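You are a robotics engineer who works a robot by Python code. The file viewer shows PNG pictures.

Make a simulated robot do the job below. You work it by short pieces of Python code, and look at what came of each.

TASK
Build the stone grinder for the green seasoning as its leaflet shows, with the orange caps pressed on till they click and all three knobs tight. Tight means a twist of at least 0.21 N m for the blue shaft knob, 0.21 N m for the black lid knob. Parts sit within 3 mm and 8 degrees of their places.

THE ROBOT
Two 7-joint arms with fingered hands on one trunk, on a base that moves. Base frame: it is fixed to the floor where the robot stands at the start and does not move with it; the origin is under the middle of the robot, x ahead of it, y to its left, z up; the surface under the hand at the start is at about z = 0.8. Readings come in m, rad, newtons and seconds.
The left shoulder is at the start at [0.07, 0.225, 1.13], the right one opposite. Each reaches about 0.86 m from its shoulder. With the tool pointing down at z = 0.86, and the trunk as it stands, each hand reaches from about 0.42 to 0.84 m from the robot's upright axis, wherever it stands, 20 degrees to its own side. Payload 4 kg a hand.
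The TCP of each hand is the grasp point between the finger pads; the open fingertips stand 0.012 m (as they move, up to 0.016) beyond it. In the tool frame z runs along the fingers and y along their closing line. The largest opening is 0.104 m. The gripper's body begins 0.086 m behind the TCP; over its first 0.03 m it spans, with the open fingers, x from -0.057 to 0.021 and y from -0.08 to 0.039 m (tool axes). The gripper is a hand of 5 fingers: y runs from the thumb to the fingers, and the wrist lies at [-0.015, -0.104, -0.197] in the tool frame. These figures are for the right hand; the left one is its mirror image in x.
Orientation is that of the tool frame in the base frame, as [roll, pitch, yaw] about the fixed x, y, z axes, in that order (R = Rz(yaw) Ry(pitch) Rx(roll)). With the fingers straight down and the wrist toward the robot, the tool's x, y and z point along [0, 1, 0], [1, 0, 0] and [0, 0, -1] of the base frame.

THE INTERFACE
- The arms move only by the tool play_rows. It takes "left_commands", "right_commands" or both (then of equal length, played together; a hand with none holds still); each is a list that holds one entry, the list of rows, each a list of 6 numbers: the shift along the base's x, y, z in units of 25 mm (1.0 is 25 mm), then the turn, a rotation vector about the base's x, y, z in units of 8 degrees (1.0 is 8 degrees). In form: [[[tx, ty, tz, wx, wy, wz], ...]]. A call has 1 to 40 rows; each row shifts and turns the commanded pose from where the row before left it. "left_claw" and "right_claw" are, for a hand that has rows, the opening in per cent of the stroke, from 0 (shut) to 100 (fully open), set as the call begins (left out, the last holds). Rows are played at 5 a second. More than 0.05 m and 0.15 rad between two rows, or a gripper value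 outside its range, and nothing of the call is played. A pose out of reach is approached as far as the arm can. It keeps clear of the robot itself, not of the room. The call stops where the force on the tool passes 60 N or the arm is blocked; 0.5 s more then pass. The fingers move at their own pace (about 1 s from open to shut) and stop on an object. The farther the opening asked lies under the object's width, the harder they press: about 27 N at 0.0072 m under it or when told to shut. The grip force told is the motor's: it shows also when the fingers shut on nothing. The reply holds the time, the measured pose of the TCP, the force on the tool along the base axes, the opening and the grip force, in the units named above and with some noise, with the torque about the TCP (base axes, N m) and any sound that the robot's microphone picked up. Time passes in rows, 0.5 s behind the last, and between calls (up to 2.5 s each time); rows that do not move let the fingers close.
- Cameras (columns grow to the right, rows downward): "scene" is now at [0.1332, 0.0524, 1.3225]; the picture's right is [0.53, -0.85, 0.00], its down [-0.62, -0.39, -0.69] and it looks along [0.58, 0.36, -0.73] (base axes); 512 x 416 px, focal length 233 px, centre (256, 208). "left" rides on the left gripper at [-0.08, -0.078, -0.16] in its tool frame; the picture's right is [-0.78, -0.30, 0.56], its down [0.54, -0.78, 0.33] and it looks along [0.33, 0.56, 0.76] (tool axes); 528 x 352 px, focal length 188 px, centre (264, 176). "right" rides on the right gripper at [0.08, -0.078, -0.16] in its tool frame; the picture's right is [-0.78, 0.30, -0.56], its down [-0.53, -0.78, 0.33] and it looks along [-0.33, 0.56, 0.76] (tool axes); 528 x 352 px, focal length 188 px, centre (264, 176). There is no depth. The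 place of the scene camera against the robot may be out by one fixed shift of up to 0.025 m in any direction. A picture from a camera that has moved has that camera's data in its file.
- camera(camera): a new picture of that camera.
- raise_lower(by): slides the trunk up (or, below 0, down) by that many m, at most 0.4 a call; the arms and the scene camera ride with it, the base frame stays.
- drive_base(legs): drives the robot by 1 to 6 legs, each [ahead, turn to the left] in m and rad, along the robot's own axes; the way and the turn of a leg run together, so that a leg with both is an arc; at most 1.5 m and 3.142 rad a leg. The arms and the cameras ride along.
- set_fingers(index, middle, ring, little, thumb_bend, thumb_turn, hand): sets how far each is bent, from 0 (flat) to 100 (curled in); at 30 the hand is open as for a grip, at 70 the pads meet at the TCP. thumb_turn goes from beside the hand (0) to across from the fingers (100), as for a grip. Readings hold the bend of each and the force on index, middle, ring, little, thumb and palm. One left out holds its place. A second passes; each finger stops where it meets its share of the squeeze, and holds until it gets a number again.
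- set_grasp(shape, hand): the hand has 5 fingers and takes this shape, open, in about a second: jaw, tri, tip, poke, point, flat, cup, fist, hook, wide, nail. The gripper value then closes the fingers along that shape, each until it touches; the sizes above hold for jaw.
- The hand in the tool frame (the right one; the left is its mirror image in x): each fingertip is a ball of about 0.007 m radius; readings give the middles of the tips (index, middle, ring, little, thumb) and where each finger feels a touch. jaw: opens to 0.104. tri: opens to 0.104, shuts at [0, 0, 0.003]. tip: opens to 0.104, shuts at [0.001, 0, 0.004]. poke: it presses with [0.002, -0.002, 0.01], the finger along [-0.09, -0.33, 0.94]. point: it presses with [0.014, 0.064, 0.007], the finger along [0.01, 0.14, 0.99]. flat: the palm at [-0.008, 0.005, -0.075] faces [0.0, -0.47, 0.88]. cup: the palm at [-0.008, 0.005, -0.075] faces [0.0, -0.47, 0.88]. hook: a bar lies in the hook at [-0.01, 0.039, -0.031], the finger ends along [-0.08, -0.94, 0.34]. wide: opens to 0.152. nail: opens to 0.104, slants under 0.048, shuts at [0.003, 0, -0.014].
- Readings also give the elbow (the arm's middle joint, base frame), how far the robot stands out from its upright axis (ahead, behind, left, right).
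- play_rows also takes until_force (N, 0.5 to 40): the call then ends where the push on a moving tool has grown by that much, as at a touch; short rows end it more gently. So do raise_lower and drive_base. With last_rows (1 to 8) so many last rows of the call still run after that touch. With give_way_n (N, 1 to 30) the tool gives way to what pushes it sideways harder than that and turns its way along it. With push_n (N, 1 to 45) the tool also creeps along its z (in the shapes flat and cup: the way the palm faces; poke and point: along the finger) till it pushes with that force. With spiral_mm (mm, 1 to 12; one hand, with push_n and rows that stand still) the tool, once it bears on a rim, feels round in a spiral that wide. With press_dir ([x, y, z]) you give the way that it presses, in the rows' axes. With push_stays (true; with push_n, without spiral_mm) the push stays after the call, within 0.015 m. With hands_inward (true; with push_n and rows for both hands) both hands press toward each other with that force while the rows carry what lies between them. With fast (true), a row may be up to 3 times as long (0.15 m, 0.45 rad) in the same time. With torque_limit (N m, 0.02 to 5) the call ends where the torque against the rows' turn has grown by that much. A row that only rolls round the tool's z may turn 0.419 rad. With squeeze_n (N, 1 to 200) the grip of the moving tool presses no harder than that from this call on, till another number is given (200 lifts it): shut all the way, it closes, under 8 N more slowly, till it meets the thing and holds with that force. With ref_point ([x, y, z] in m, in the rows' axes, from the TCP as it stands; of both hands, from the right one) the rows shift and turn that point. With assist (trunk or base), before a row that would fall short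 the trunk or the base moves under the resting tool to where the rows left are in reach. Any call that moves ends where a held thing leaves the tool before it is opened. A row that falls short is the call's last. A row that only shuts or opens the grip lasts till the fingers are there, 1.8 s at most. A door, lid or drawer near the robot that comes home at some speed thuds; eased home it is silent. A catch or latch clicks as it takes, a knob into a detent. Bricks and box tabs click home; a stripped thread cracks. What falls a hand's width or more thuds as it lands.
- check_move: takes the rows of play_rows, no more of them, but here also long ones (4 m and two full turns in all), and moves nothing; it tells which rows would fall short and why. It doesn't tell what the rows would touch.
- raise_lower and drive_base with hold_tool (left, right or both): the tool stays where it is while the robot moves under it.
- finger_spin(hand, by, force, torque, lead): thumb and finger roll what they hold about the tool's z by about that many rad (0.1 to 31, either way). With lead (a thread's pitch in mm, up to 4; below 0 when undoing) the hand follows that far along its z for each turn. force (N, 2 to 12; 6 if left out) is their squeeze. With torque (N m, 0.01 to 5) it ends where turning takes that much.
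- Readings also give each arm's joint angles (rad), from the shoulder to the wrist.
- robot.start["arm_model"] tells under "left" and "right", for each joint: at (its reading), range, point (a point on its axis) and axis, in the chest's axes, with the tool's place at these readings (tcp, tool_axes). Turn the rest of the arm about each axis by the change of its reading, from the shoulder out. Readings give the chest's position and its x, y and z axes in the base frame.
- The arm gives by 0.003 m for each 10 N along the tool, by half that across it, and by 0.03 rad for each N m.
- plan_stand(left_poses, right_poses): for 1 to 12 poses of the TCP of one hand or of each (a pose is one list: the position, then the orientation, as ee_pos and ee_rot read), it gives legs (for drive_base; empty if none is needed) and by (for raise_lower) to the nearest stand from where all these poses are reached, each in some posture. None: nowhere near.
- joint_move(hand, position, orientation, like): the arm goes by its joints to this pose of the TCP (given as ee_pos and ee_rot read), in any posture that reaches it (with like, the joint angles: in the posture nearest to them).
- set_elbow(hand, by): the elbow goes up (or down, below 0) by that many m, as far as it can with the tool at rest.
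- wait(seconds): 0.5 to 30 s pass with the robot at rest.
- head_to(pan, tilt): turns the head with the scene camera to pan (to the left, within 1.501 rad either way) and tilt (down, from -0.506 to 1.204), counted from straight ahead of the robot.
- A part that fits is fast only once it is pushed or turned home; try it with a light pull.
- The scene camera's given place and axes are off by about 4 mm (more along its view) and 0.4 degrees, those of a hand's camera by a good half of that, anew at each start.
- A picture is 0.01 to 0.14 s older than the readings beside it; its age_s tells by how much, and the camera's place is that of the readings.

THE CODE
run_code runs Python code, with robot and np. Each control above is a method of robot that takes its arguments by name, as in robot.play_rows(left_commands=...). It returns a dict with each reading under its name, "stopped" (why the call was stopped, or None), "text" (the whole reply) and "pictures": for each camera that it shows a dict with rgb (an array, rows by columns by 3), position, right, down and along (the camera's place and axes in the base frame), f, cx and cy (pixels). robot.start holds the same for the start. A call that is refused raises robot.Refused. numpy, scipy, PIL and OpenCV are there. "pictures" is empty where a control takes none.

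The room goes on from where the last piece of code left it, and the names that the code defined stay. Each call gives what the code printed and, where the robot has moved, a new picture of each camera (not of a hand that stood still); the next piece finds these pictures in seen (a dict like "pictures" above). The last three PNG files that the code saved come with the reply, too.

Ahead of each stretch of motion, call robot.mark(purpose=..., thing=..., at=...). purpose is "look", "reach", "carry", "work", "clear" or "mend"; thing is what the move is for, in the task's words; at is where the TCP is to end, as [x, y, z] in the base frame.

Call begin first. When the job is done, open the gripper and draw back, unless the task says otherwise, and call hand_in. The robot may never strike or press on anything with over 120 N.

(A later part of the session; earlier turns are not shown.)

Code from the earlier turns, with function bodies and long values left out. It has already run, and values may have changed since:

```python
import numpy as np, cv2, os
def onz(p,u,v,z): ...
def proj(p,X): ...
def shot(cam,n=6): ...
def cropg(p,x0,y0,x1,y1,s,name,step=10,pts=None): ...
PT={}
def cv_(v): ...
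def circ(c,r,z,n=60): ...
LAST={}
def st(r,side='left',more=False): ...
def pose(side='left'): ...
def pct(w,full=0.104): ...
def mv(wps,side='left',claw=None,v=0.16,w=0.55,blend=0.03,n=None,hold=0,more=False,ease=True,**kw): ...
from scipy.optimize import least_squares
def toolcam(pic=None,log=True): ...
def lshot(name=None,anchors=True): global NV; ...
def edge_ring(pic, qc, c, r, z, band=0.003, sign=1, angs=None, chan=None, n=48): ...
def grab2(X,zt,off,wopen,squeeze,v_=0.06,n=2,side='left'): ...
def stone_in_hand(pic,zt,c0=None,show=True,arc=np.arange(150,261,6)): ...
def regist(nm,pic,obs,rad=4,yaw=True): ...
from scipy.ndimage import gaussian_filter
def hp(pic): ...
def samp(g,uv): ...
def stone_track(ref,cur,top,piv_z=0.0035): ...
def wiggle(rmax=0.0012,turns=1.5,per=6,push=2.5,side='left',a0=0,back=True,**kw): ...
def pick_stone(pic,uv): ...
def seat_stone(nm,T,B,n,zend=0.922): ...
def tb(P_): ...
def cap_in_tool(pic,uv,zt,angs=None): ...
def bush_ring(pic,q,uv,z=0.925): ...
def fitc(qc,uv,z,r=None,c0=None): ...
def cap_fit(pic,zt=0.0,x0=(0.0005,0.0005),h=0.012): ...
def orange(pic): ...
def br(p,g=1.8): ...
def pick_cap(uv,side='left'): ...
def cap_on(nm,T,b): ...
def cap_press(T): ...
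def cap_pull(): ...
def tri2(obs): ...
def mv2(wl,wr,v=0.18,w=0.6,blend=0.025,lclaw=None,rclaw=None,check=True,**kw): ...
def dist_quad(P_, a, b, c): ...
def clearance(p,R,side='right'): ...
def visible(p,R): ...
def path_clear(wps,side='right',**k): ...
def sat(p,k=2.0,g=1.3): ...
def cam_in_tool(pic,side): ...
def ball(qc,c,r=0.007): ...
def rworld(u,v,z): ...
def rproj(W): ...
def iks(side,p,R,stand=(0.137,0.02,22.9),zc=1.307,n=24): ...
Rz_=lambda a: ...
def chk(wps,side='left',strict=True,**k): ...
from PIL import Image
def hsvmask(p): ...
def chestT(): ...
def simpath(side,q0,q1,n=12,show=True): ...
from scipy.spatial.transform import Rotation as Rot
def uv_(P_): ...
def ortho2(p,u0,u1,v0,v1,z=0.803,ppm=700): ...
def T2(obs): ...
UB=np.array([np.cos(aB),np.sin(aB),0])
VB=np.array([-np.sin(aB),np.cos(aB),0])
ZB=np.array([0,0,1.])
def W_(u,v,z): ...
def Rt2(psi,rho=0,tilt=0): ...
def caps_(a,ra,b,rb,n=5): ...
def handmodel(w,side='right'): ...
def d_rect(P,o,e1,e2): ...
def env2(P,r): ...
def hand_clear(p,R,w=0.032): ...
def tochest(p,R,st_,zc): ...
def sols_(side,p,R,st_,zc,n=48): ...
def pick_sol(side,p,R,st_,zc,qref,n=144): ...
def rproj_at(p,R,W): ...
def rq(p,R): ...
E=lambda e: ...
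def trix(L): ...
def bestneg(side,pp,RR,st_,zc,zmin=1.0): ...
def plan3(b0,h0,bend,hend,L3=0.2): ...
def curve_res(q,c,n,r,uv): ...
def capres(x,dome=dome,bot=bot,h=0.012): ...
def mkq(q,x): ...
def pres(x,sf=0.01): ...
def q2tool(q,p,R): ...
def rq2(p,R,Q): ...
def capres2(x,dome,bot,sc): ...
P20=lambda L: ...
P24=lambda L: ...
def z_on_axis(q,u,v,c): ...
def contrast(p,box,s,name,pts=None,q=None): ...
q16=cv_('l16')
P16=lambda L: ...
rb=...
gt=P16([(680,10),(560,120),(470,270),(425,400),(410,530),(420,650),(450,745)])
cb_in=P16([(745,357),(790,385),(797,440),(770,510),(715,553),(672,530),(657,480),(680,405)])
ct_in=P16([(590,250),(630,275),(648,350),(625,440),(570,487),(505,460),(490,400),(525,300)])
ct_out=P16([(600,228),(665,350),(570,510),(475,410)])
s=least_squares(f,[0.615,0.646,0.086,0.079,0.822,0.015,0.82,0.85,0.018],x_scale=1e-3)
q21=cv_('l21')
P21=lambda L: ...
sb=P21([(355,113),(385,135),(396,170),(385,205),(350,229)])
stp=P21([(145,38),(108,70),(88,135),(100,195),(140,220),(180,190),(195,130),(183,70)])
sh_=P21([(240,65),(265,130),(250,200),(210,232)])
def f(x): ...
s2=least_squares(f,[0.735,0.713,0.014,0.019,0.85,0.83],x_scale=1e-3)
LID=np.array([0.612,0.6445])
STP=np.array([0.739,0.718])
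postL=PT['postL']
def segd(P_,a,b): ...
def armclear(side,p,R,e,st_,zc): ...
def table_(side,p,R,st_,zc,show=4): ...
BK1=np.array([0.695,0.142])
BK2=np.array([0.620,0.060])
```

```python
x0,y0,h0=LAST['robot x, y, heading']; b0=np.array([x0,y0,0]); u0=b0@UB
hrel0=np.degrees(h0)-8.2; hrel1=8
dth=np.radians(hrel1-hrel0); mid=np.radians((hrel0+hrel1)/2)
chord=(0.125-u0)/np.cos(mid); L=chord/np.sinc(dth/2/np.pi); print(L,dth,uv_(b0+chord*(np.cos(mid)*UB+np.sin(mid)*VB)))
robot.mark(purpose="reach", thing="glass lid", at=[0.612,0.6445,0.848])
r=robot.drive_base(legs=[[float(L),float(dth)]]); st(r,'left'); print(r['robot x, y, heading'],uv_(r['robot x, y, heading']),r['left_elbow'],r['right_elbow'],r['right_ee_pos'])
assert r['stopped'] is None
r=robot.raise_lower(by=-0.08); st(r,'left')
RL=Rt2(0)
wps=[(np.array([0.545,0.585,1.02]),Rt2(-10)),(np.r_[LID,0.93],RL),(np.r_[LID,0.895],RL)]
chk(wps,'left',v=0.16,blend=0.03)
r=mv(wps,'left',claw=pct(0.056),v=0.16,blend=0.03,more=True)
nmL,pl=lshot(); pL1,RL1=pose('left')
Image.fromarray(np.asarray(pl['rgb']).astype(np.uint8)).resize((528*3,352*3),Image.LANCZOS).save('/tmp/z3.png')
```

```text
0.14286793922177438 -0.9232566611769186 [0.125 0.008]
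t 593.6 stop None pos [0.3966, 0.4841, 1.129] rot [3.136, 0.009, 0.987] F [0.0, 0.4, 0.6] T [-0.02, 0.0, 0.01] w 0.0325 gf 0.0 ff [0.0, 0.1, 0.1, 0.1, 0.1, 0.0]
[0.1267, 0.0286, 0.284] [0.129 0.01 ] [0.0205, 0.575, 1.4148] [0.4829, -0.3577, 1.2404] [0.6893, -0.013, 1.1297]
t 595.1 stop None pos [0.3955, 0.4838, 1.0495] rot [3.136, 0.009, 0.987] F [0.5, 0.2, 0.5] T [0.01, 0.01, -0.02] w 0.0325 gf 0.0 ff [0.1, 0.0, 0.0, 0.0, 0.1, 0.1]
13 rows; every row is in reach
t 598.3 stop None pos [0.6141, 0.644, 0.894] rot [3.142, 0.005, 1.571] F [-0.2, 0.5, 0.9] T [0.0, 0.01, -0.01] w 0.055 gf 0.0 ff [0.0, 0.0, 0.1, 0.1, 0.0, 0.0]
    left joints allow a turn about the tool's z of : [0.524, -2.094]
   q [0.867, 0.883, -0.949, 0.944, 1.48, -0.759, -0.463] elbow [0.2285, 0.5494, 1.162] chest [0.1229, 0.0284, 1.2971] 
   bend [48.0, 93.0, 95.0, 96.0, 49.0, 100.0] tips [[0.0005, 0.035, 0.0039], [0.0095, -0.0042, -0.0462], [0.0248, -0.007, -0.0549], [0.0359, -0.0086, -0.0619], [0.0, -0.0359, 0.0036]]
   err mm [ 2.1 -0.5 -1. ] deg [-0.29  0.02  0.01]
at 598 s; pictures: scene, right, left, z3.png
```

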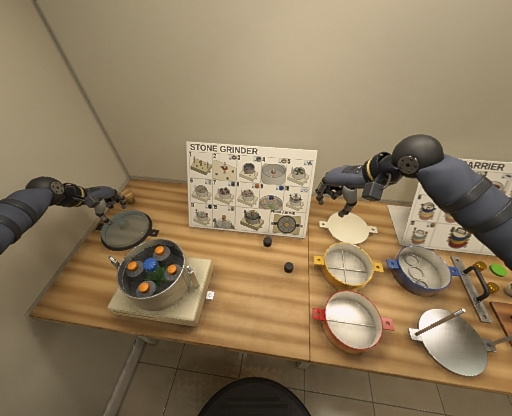

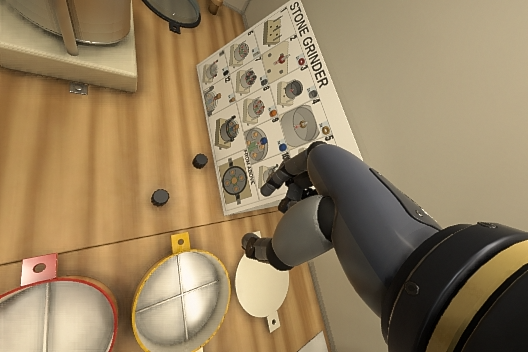

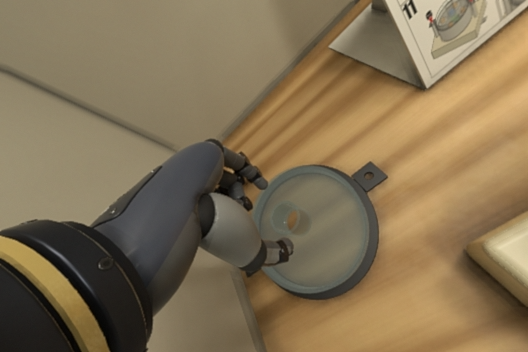

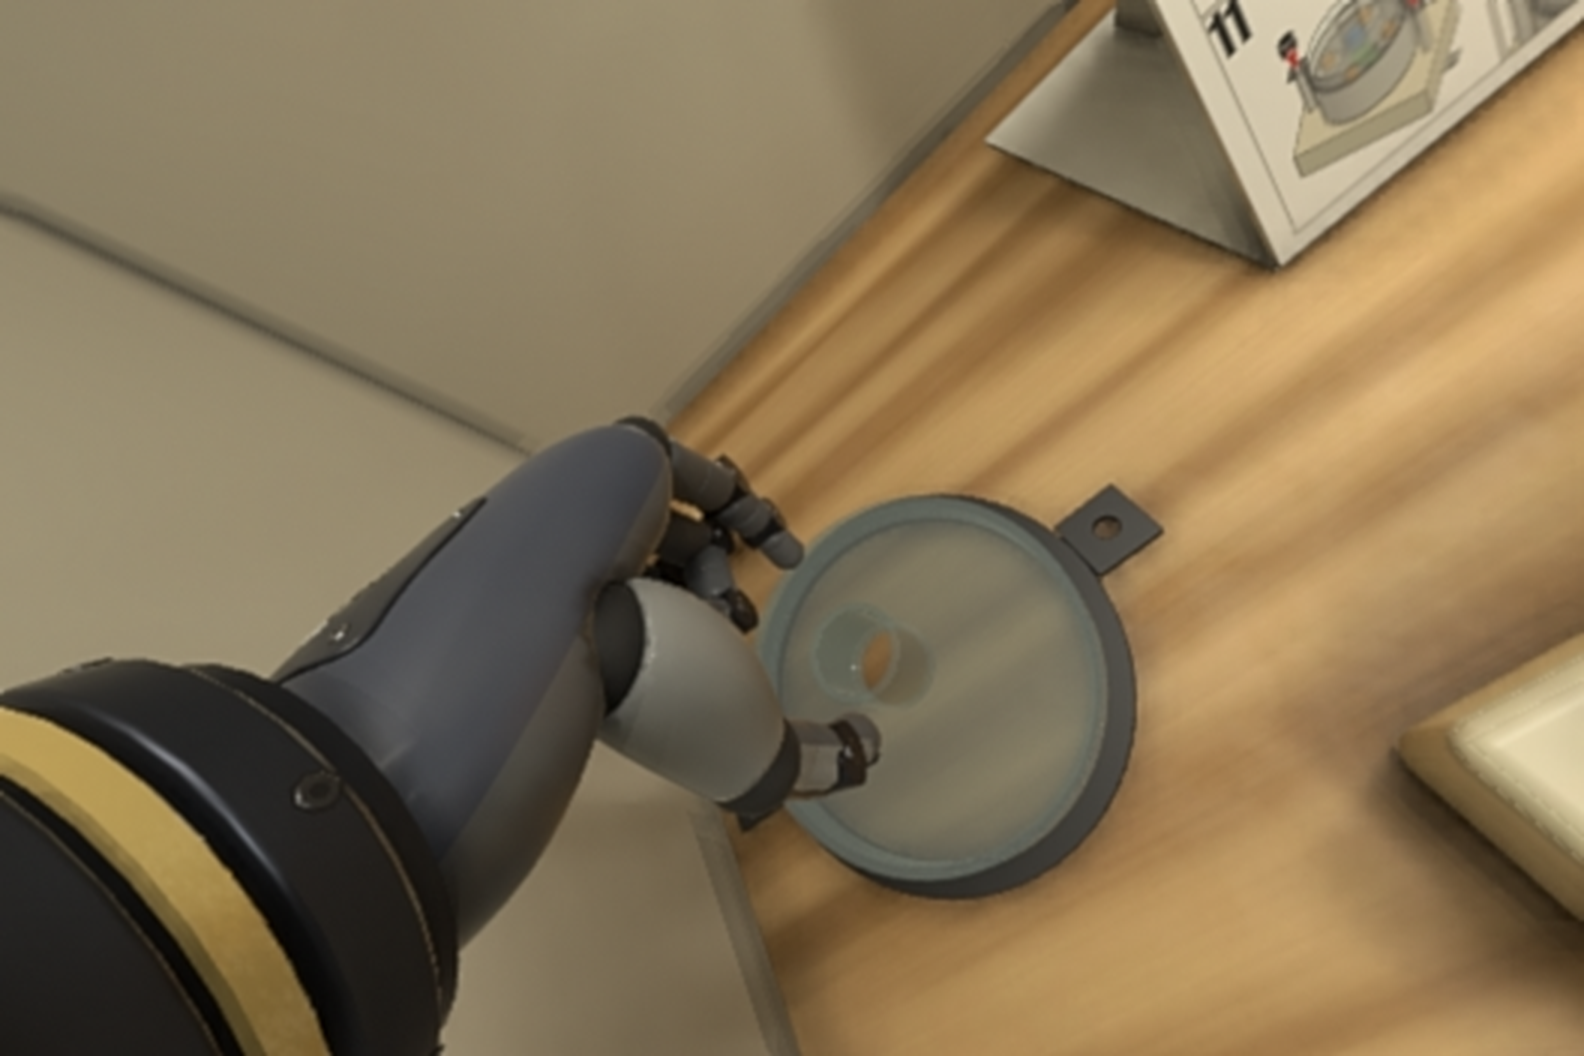

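```python
QL=toolcam(log=False); QL={k:(np.array(v,float) if k in('position','right','down','along') else float(v)) for k,v in QL.items() if k!='rgb'}
contrast(pl,(240,155,395,305),8,'/tmp/z1.png')
contrast(pl,(262,195,320,245),20,'/tmp/z2.png')
contrast(pl,(345,155,395,200),20,'/tmp/z3.png')
```

```text
at 598 s; pictures: z1.png, z2.png, z3.png
```

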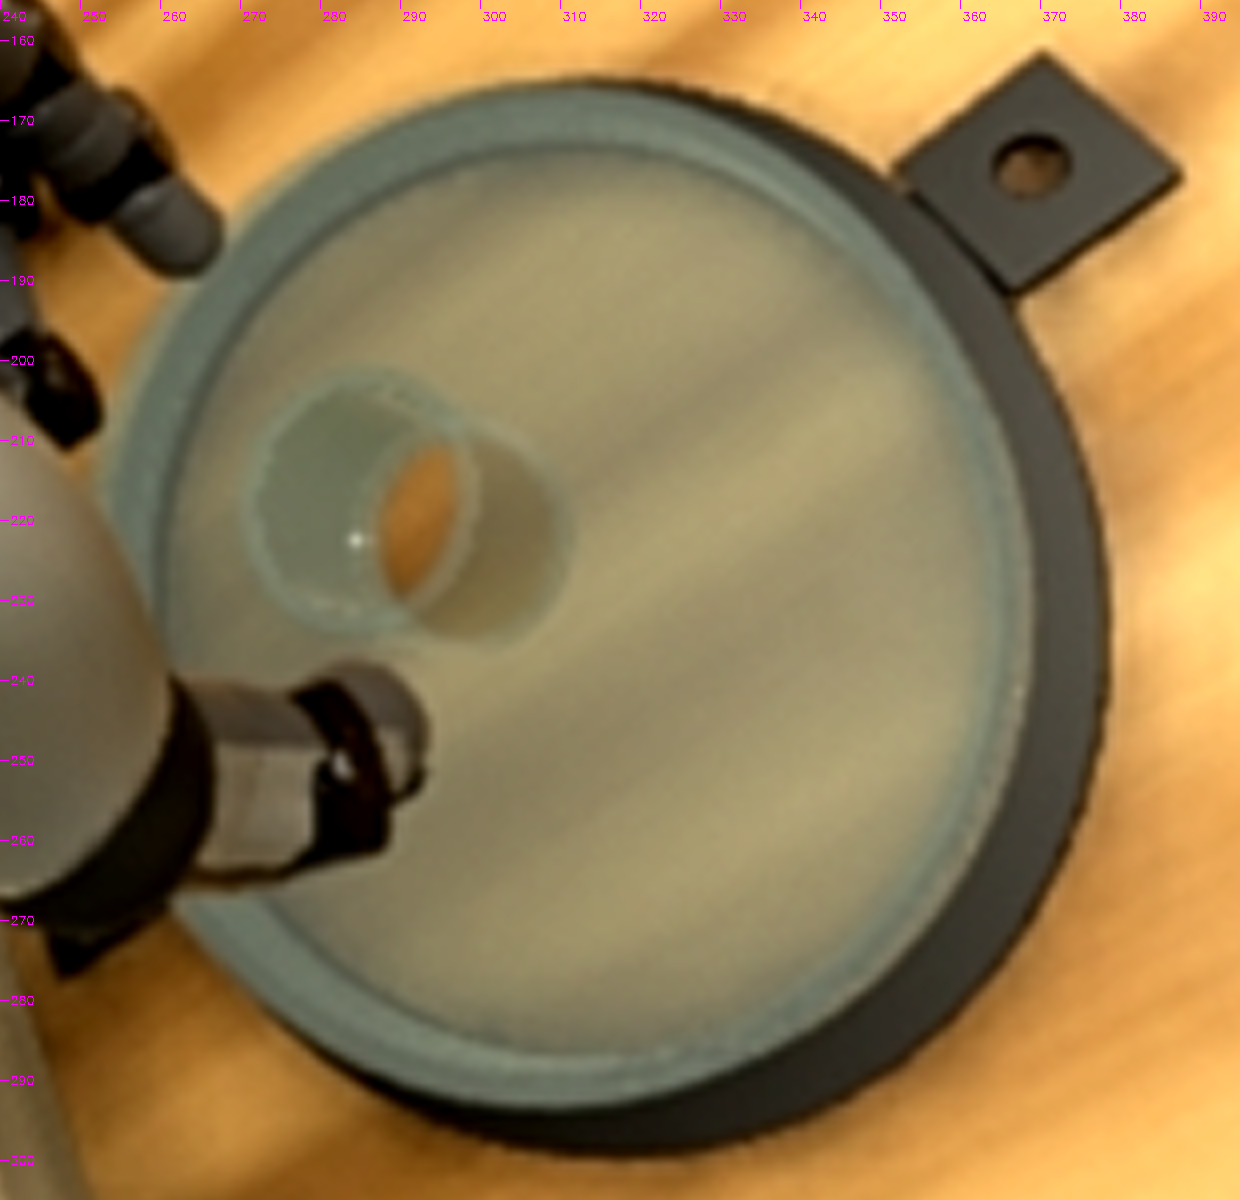

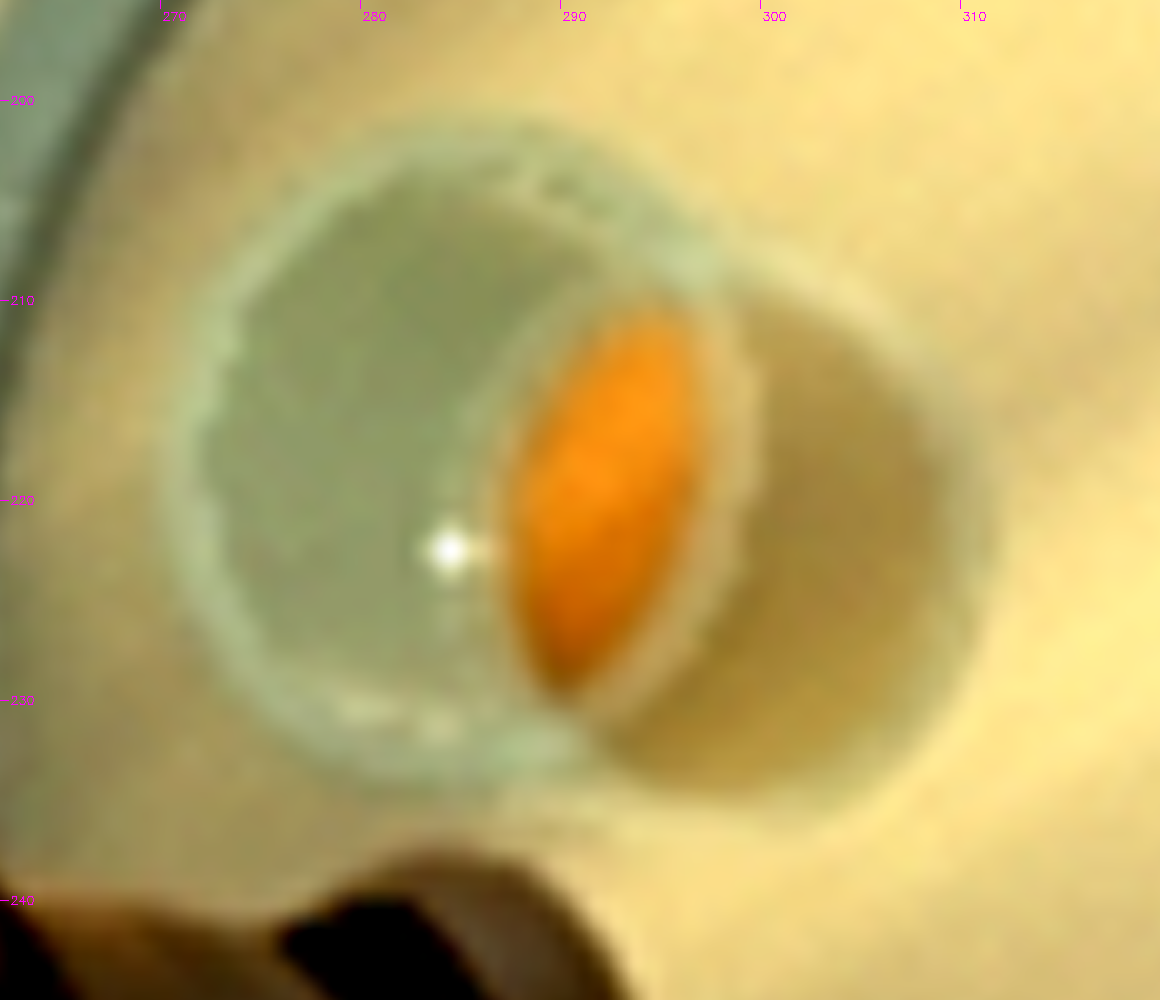

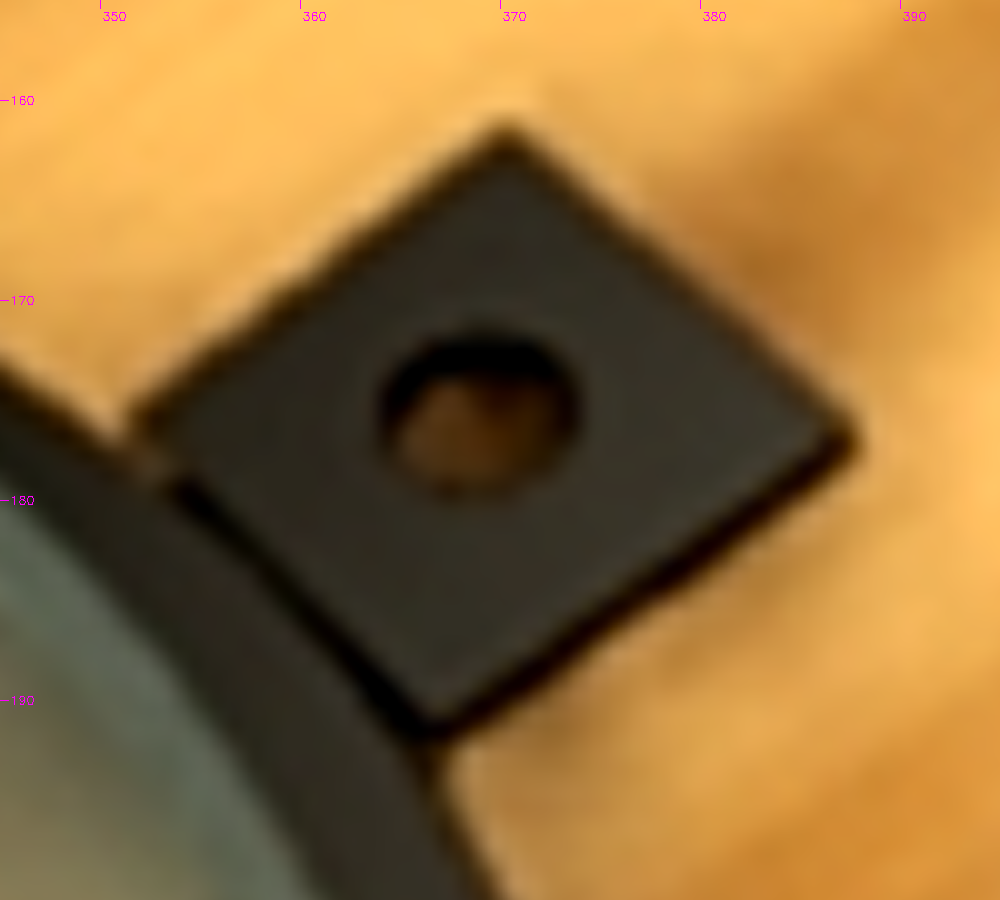

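```python
qL1=rq2(pL1,RL1,QL)
A8=lambda L:np.array(L,float)/8+[240,155]
rb=A8([(1030,350),(1075,440),(1105,550),(1112,660),(1090,790),(1035,915),(940,1035),(820,1115),(700,1153),(600,1160),(500,1143),(400,1103)])
ri_=A8([(570,148),(440,170),(320,240),(225,350),(170,480),(160,560),(290,940),(400,1020)])
gn=A8([(1035,600),(1010,750),(950,880),(850,1000),(720,1078),(560,1110),(420,1085),(880,260),(960,380),(1015,490),(350,130),(240,215),(150,340),(105,470)])
ct=np.array([(480,115),(330,160),(215,300),(160,460),(190,630),(290,760),(430,800),(610,730),(730,580),(762,430),(720,270),(610,150)])/20+[262,195]
def f(x):
    cx,cy,r,ri,rg,zg,ro,zt=x; C=lambda z:np.array([cx,cy,z])
    return np.r_[curve_res(qL1,C(0.8),ZB,r,rb),curve_res(qL1,C(0.8),ZB,ri,ri_),curve_res(qL1,C(zg),ZB,rg,gn),curve_res(qL1,C(zt),ZB,ro,ct)]
s=least_squares(f,[0.612,0.644,0.086,0.078,0.08,0.82,0.019,0.857],x_scale=1e-3); print(np.round(s.x,4),np.round(s.fun,1))
A20=lambda L:np.array(L,float)/20+[345,155]
for z in [0.803,0.805,0.807]:
    h=onz(qL1,*A20([(478,415)])[0],z); cs=[onz(qL1,*w,z) for w in A20([(508,118),(858,425),(420,720),(125,420)])]
    d=s.x[:2]-h[:2]; print(z,np.round(h,4),'r',np.linalg.norm(d).round(4),'ang',np.degrees(np.arctan2(-d[0],d[1])).round(2),'hole d',np.linalg.norm(onz(qL1,*A20([(375,415)])[0],z)-onz(qL1,*A20([(583,415)])[0],z)).round(4),[np.round(c[:2]-h[:2],4).tolist() for c in cs])
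```

```text
[0.6137 0.6438 0.087  0.0757 0.0786 0.819  0.019  0.8597] [-0.4 -0.1  0.2  0.3  0.1 -0.2 -0.  -0.1  0.   0.2  0.1  0.  -0.5 -0.1 -0.1 -0.   0.2 -0.2  0.5  0.1  1.5  0.8  0.1  0.1 -0.2 -0.1 -0.4 -1.9 -1.7  0.5  1.2
  0.5  0.1 -0.5  0.4  0.2 -0.5 -0.1 -0.1  0.1 -0.3 -0.7 -0.1  0.3  0.3  0.5]
0.803 [0.6292 0.5422 0.803 ] r 0.1027 ang 8.65 hole d 0.0112 [[0.0158, -0.0119], [-0.0116, -0.0157], [-0.0148, 0.0129], [0.0111, 0.0167]]
0.805 [0.6284 0.5424 0.805 ] r 0.1024 ang 8.26 hole d 0.0111 [[0.0156, -0.0118], [-0.0115, -0.0156], [-0.0146, 0.0128], [0.011, 0.0165]]
0.807 [0.6277 0.5426 0.807 ] r 0.1022 ang 7.87 hole d 0.011 [[0.0155, -0.0117], [-0.0114, -0.0154], [-0.0145, 0.0127], [0.0109, 0.0164]]
at 598 s; pictures: none, as the robot has not moved
```

```python
LC=s.x[:2].copy()
tgt=np.r_[LC,0.851]-RL@np.array([0.0,-0.0005,0])
r=mv([(tgt,RL)],'left',v=0.07,blend=0.005,claw=pct(0.05))
r=robot.play_rows(left_commands=[[[0.0]*6]*3],left_claw=0,squeeze_n=14); st(r,'left',True)
nmL,pl=lshot(); pL2,RL2=pose('left')
contrast(pl,(215,140,410,335),6,'/tmp/z1.png')
```

```text
t 599.8 stop None pos [0.6131, 0.6451, 0.8512] rot [-3.141, -0.003, 1.57] F [0.2, 0.4, 0.3] T [-0.02, -0.03, -0.01] w 0.0497 gf 0.1 ff [0.0, 0.0, 0.0, 0.0, 0.0, 0.0]
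    left joints allow a turn about the tool's z of : [0.349, -0.175]
   err mm [-1.1  1.3  0.2] deg [ 0.17  0.03 -0.05]
t 601.7 stop None pos [0.613, 0.6453, 0.8512] rot [-3.141, -0.005, 1.572] F [-1.4, 0.0, 0.2] T [0.01, 0.01, 0.01] w 0.0311 gf 13.9 ff [13.0, 0.0, 0.0, 0.0, 13.2, 0.1]
    left_mean force : [0.3, 0.03, 0.13]
    left_touch : [[-0.0003, 0.018, 0.0038], None, None, None, [-0.0006, -0.0187, 0.0033]]
    right_mean force : [-0.1, 0.09, 0.34]
    left joints allow a turn about the tool's z of : [0.349, -0.175]
   q [0.826, 0.808, -0.929, 0.826, 1.504, -0.7, -0.565] elbow [0.2408, 0.5341, 1.1444] chest [0.1229, 0.0284, 1.2971] 
   bend [58.0, 98.0, 100.0, 100.0, 58.0, 100.0] tips [[-0.0013, 0.0214, 0.0038], [0.0092, -0.0036, -0.0552], [0.0252, -0.0068, -0.0624], [0.0361, -0.0063, -0.0688], [-0.0008, -0.0246, 0.003]]
at 602 s; pictures: scene, left, z1.png
```

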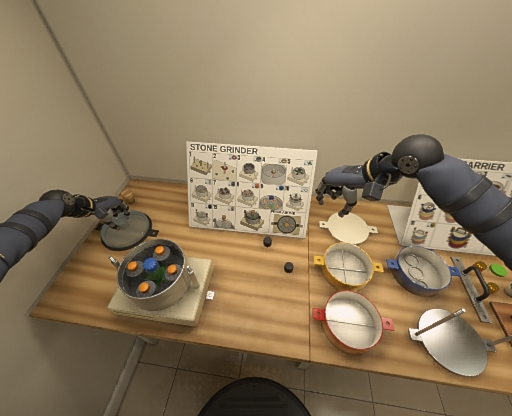

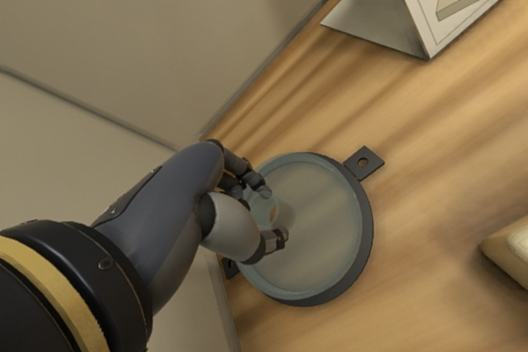

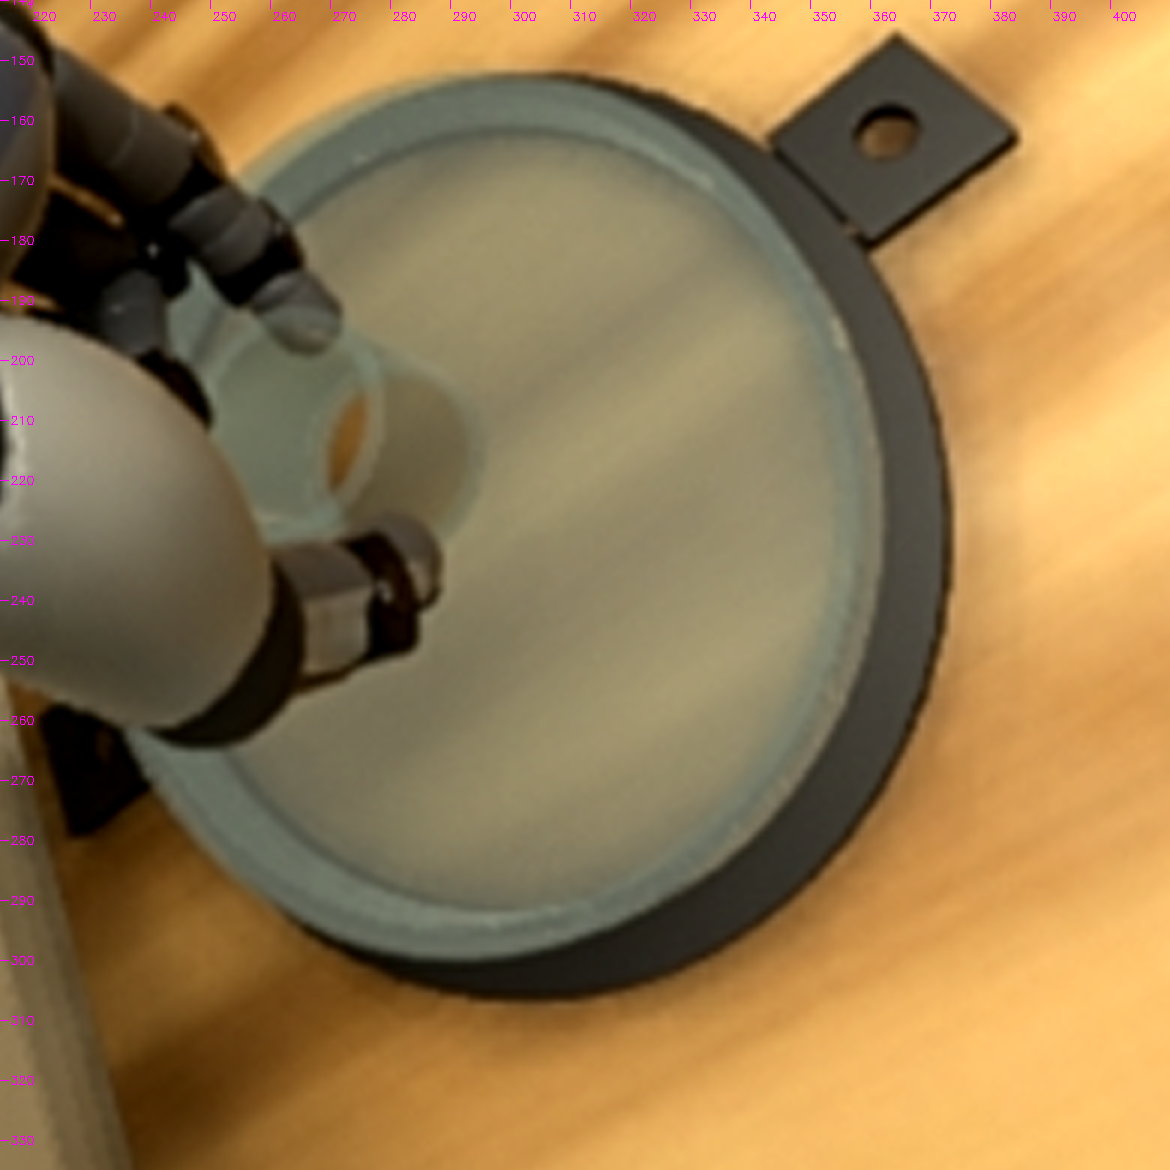

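```python
pl_ref=pl
robot.mark(purpose="carry", thing="glass lid", at=[0.458,0.389,0.997])
p,R=pose('left')
r=mv([(p+np.array([0,0,0.015]),RL),(p+np.array([-0.01,-0.012,0.07]),RL)],'left',v=0.09,blend=0.01,more=True)
assert r['stopped'] is None and r['left_grip_width']>0.027
r=robot.raise_lower(by=0.125); st(r,'left')
assert r['stopped'] is None and r['left_grip_width']>0.027
Ct=RL2.T@(np.r_[LC,0.8]-pL2); print('lid bottom centre in tool',Ct)
hL=np.array([0.458,0.3893,0.979])-RL@Ct
wps=[(np.array([hL[0]+0.02,hL[1]+0.035,1.046]),RL),(hL,RL)]
chk(wps,'left',v=0.14,blend=0.02)
r=mv(wps,'left',v=0.14,blend=0.02,more=True)
nmL,pl=lshot(); pL3,RL3=pose('left')
contrast(pl,(215,140,410,335),6,'/tmp/z1.png')
```

```text
t 603.5 stop None pos [0.6021, 0.6332, 0.921] rot [3.141, 0.002, 1.572] F [0.3, 0.2, -1.6] T [0.01, 0.02, 0.0] w 0.0312 gf 13.7 ff [13.1, 0.0, 0.1, 0.0, 12.8, 0.1]
    left_touch : [[0.0011, 0.018, 0.0041], None, None, None, [0.0007, -0.0187, 0.0025]]
    left joints allow a turn about the tool's z of : [0.698, -2.269]
   q [0.86, 0.976, -0.967, 1.126, 1.428, -0.777, -0.316] elbow [0.2039, 0.5631, 1.1782] chest [0.1239, 0.0285, 1.2992] 
   bend [58.0, 100.0, 100.0, 100.0, 58.0, 100.0] tips [[-0.0001, 0.0219, 0.0038], [0.0086, -0.0015, -0.0593], [0.0257, -0.0037, -0.0655], [0.0369, -0.0053, -0.0696], [0.0, -0.0244, 0.0032]]
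   err mm [-0.9 -0.1 -0.2] deg [-0.11 -0.03  0.07]
t 605.6 stop None pos [0.6028, 0.6314, 1.0453] rot [3.141, 0.004, 1.572] F [-0.1, -0.4, -1.1] T [0.01, 0.02, 0.01] w 0.0312 gf 13.8 ff [13.0, 0.1, 0.0, 0.0, 12.8, 0.0]
    left_touch : [[0.0013, 0.0179, 0.0043], None, None, None, [0.001, -0.0192, 0.0031]]
lid bottom centre in tool [-0.0017  0.0007  0.0512]
13 rows; every row is in reach
t 608.9 stop None pos [0.4569, 0.3908, 1.0311] rot [3.14, 0.0, 1.565] F [-1.3, 0.8, -0.7] T [-0.01, -0.03, 0.01] w 0.0311 gf 14.1 ff [12.4, 0.0, 0.0, 0.0, 11.8, 0.0]
    left_touch : [[0.0005, 0.0182, 0.0043], None, None, None, [0.0019, -0.0193, 0.0029]]
    left joints allow a turn about the tool's z of : [3.84, -2.094]
   q [0.415, 1.216, -0.993, 2.187, 0.483, -0.86, 0.867] elbow [0.1033, 0.573, 1.3102] chest [0.1246, 0.0282, 1.424] 
   bend [58.0, 100.0, 100.0, 100.0, 58.0, 100.0] tips [[-0.0001, 0.0219, 0.0038], [0.0086, -0.0015, -0.0593], [0.0257, -0.0037, -0.0655], [0.0369, -0.0053, -0.0696], [0.0, -0.0244, 0.0032]]
   err mm [-0.4 -0.2  0.9] deg [-0.   -0.09 -0.33]
at 609 s; pictures: scene, right, left, z1.png
```

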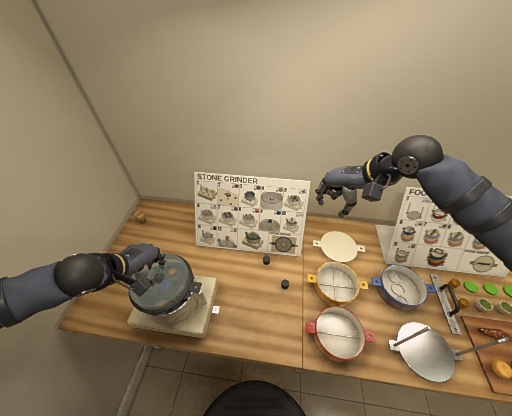

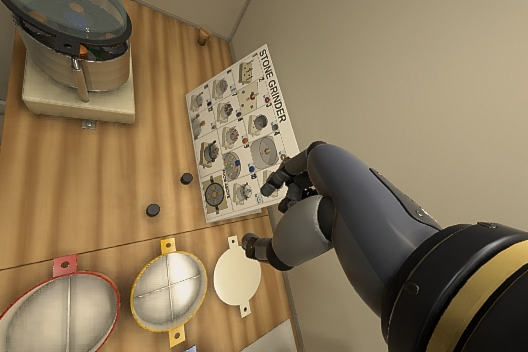

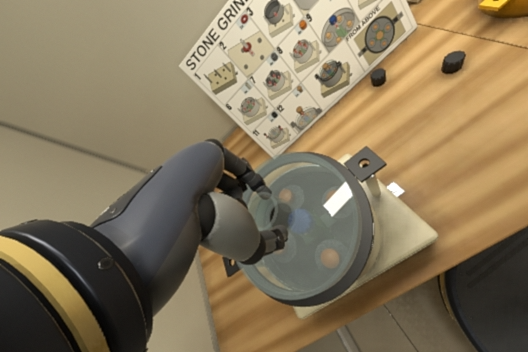

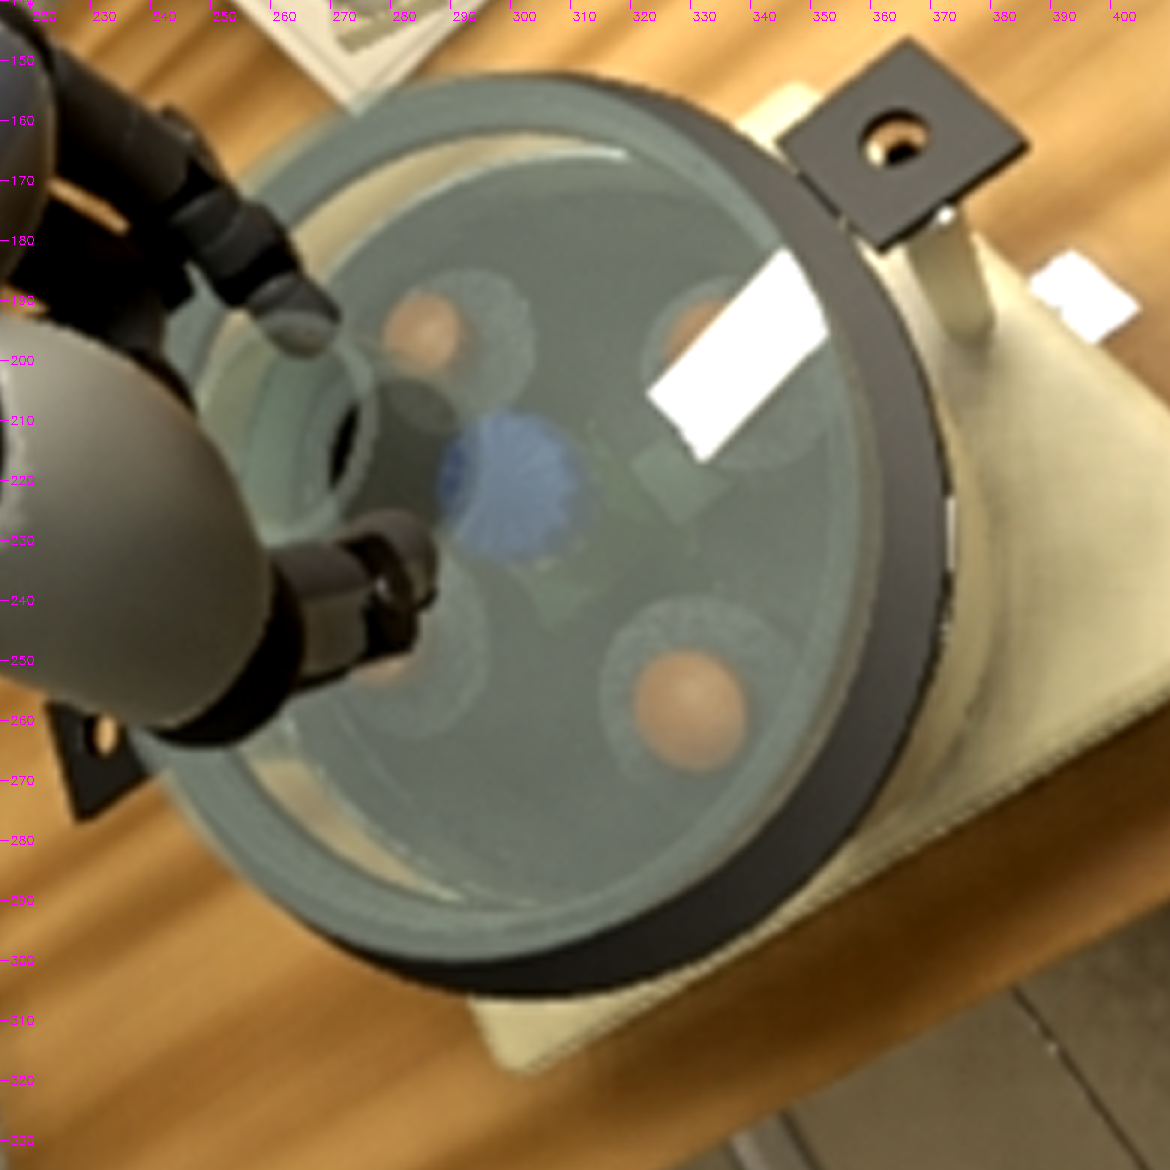

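```python
def two(p1,p2,box,s,name):
    ims=[]
    for i,p_ in enumerate((p1,p2)):
        contrast(p_,box,s,'/tmp/_t.png'); ims.append(np.asarray(Image.open('/tmp/_t.png').convert('RGB')))
    Image.fromarray(np.hstack(ims)).save(name)
two(pl_ref,pl,(338,142,392,202),14,'/tmp/z1.png')
two(pl_ref,pl,(216,245,276,290),13,'/tmp/z2.png')
pr=shot('right',12); cropg(pr,5,0,140,125,9,'/tmp/z3.png',step=10)
```

```text
at 609 s; pictures: _t.png, z2.png, z3.png
```

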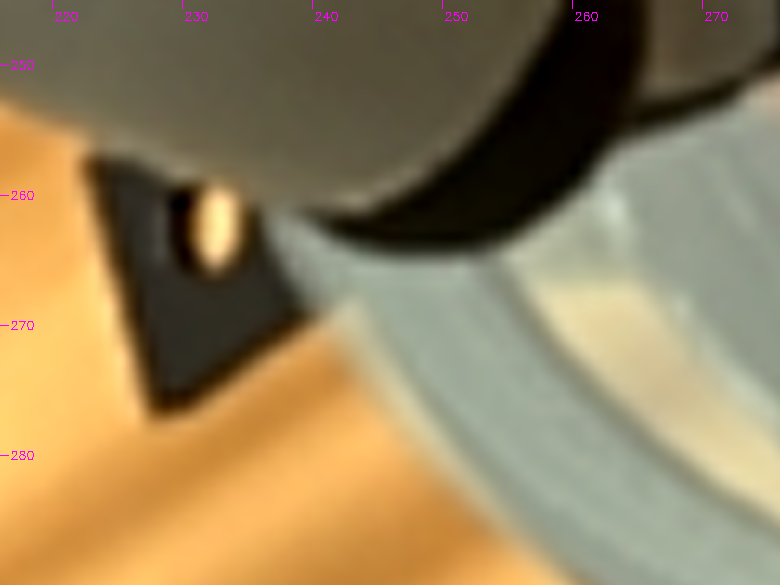

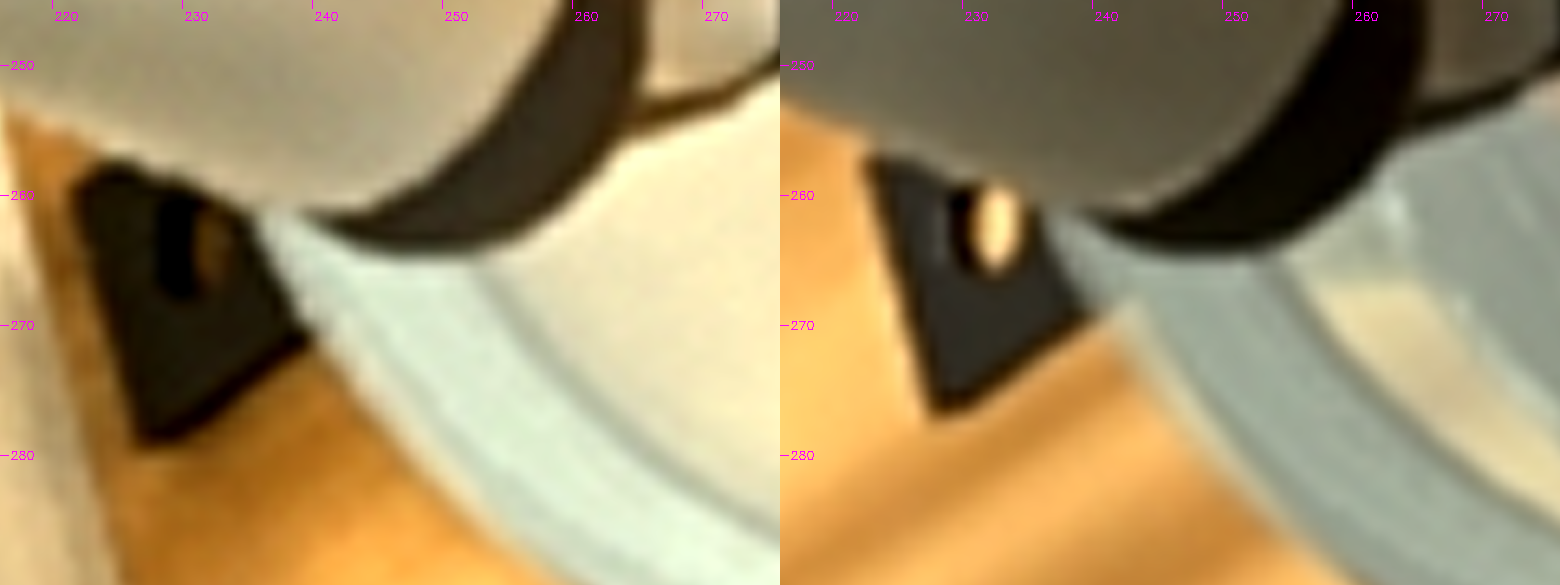

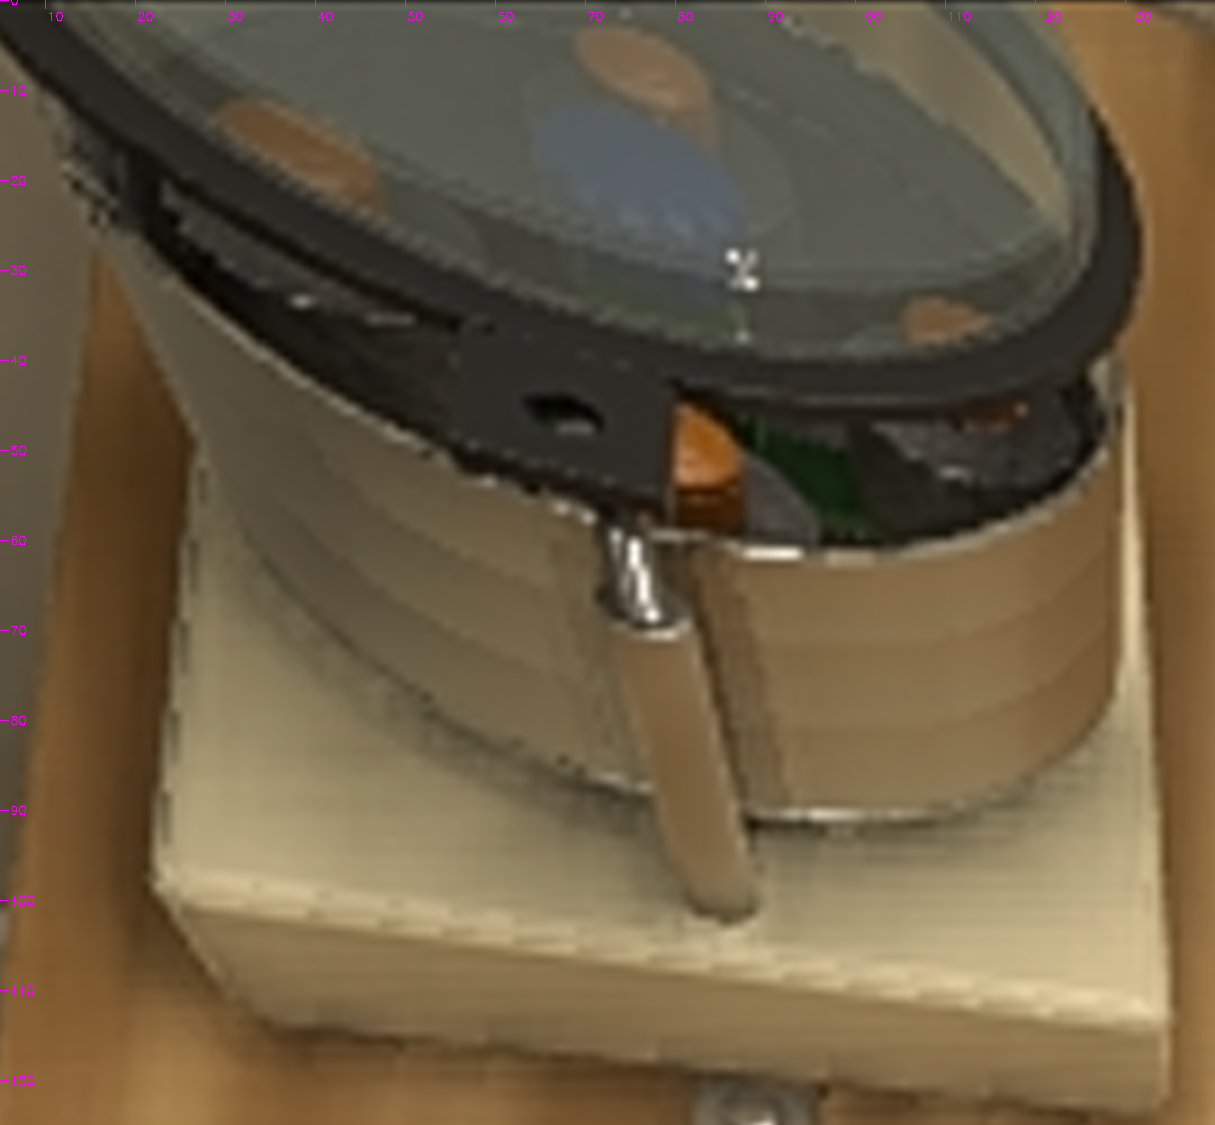

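```python
from scipy.ndimage import map_coordinates
def projN(q,P_):
    D=P_-q['position']; z=D@q['along']; return np.stack([q['cx']+q['f']*(D@q['right'])/z,q['cy']+q['f']*(D@q['down'])/z],1)
def lid_model():
    M=[]
    def seg(a,b,n,tag):
        a=np.array(a,float); b=np.array(b,float)
        for t in np.linspace(0.15,0.85,n): M.append((a+(b-a)*t,(b-a)/np.linalg.norm(b-a),tag))
    # lid frame: x toward right ear, y = z cross x (toward the back wall), z up
    for a in np.radians(np.r_[np.arange(-125,-14,6),np.arange(16,40,6)]): M.append((np.array([0.087*np.cos(a),0.087*np.sin(a),0]),np.array([-np.sin(a),np.cos(a),0]),'ring'))
    w=0.0137; xo=0.1162; t=0.004
    seg((0.089,w,t),(xo,w,t),5,'eR'); seg((xo,w,t),(xo,-w,t),6,'eR'); seg((0.089,-w,0),(xo,-w,0),5,'eR')
    seg((-xo,w*0.7,t),(-xo,-w,t),6,'eL'); seg((-0.092,-w,0),(-xo,-w,0),5,'eL')
    return M
LM=lid_model(); LP=np.array([m[0] for m in LM]); LT=np.array([m[1] for m in LM]); LG=np.array([m[2] for m in LM])
def lidpose(x,Rb,cb): return Rot.from_rotvec(x[3:]).as_matrix()@Rb, cb+x[:3]
def edges(pic,U,Nn,band=2.5):
    g=gaussian_filter(np.asarray(pic['rgb']).astype(float)[...,0],0.5); g=g**1.0
    ts=np.arange(-band,band+0.01,0.1); out=[]; st_=[]
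    for u,n in zip(U,Nn):
        pr_=map_coordinates(g,[u[1]+ts*n[1]-0.5,u[0]+ts*n[0]-0.5],order=3,mode='nearest'); d=np.abs(np.gradient(pr_)); i=d.argmax()
        out.append(u+ts[i]*n); st_.append(d[i]*10 if 0<i<len(ts)-1 else 0)
    return np.array(out),np.array(st_)
def fitlid(pic,Rb,cb,bias=None,prior=None,iters=3):
    x=np.zeros(6)
    for it in range(iters):
        R_,c_=lidpose(x,Rb,cb); P_=c_+LP@R_.T; U=projN(QL,P_); U2=projN(QL,P_+1e-4*LT@R_.T); T_=U2-U; T_/=np.linalg.norm(T_,axis=1)[:,None]; Nn=np.stack([T_[:,1],-T_[:,0]],1)
        Eo,sg=edges(pic,U,Nn,3.0 if it==0 else 1.8); ok=sg>12
        def res(x):
            R_,c_=lidpose(x,Rb,cb); e=((Eo-projN(QL,c_+LP@R_.T))*Nn).sum(1)-(0 if bias is None else bias)
            return np.r_[e[ok]/0.25,prior(R_,c_)]
        s=least_squares(res,x,x_scale=[1e-3]*3+[0.01]*3,loss='soft_l1'); x=s.x
    R_,c_=lidpose(x,Rb,cb); e=((Eo-projN(QL,c_+LP@R_.T))*Nn).sum(1)
    return R_,c_,e,ok
a0=np.radians(8.3-90); Rlw=np.array([[np.cos(a0),-np.sin(a0),0],[np.sin(a0),np.cos(a0),0],[0,0,1]])
Rb=RL2.T@Rlw; cb=Ct.copy(); upT=RL2.T@ZB
Rr,cr,er,okr=fitlid(pl_ref,Rb,cb,prior=lambda R_,c_:np.r_[(R_[:,2]-upT)[:2]/0.002,((c_-cb)@upT)/0.0003])
print('ref',np.round(cr,4),np.round(np.degrees(Rot.from_matrix(Rr@Rb.T).as_rotvec()),2),np.round(er,1),okr.sum())
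pin_=Rr.T@(np.array([0,-0.0005,0.0035])-cr)
Rn,cn,en,okn=fitlid(pl,Rr,cr,bias=np.where(okr,er,0),prior=lambda R_,c_:(c_+R_@pin_-np.array([0,-0.0005,0.0035]))/0.0007)
print('now',np.round(cn,4),np.round(np.degrees(Rot.from_matrix(Rn@Rr.T).as_rotvec()),2),np.round(en-er,1),okn.sum())
hR=pL3+RL3@(cn+Rn@np.array([0.1019,0,0])); hL_=pL3+RL3@(cn+Rn@np.array([-0.1019,0,0])); print('holes',hR,hL_,'normal',RL3@Rn[:,2])
qL3=rq2(pL3,RL3,QL)
pts=[proj(qL3,P_)[:2] for P_ in [hR+[0,0,0.004],hL_+[0,0,0.004],PT['postR'],PT['postL'],PT['postRb'],np.r_[PT['postR'][:2],0.9455],np.r_[PT['shaft'][:2],0.958]]]
print(np.round(pts,1))
contrast(pl,(345,145,395,205),18,'/tmp/z1.png',pts=pts)
contrast(pl,(270,190,340,275),13,'/tmp/z2.png',pts=pts)
```

```text
ref [0.0005 0.0001 0.0512] [ 0.02 -0.15  0.08] [-0.6 -0.7 -0.2 -0.4 -0.1  0.1  0.3  0.3  0.3  0.2  0.1  0.2  0.1  0.1 -0.1  0.  -0.3 -0.2 -0.3 -0.7 -0.7 -0.8 -1.1 -0.   0.2  0.2  0.2 -0.  -0.2 -0.2 -0.
 -0.1 -0.  -0.  -0.2 -0.2 -0.2 -0.2 -0.2  0.3 -0.  -0.   0.2 -0.  -0.   0.1  0.1  0.1  0.2  0.1] 50
now [0.0004 0.0002 0.0515] [-0.23 -1.22  1.48] [-0.4  0.1 -0.2  0.1 -0.   0.2 -0.   0.1  0.1 -0.3  0.  -0.1 -0.5 -1.4  0.8 -0.4  0.1  0.   0.3  0.1 -0.1  0.   0.3  0.1 -0.1  0.   0.   0.2  0.1  0.1 -0.1
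  0.  -0.1 -0.1 -0.2  0.2 -0.1  0.1  0.  -0.1  0.   0.2 -0.2  0.1  0.1  0.1 -0.1 -0.2 -0.1 -0.1] 50
holes [0.4684 0.29   0.9826] [0.4459 0.4924 0.9766] normal [-0.0053  0.029   0.9996]
[[364.  163.2]
 [231.8 262. ]
 [365.4 166. ]
 [239.4 262.6]
 [376.5 193.3]
 [368.2 173. ]
 [299.4 220.8]]
at 609 s; pictures: z1.png, z2.png
```

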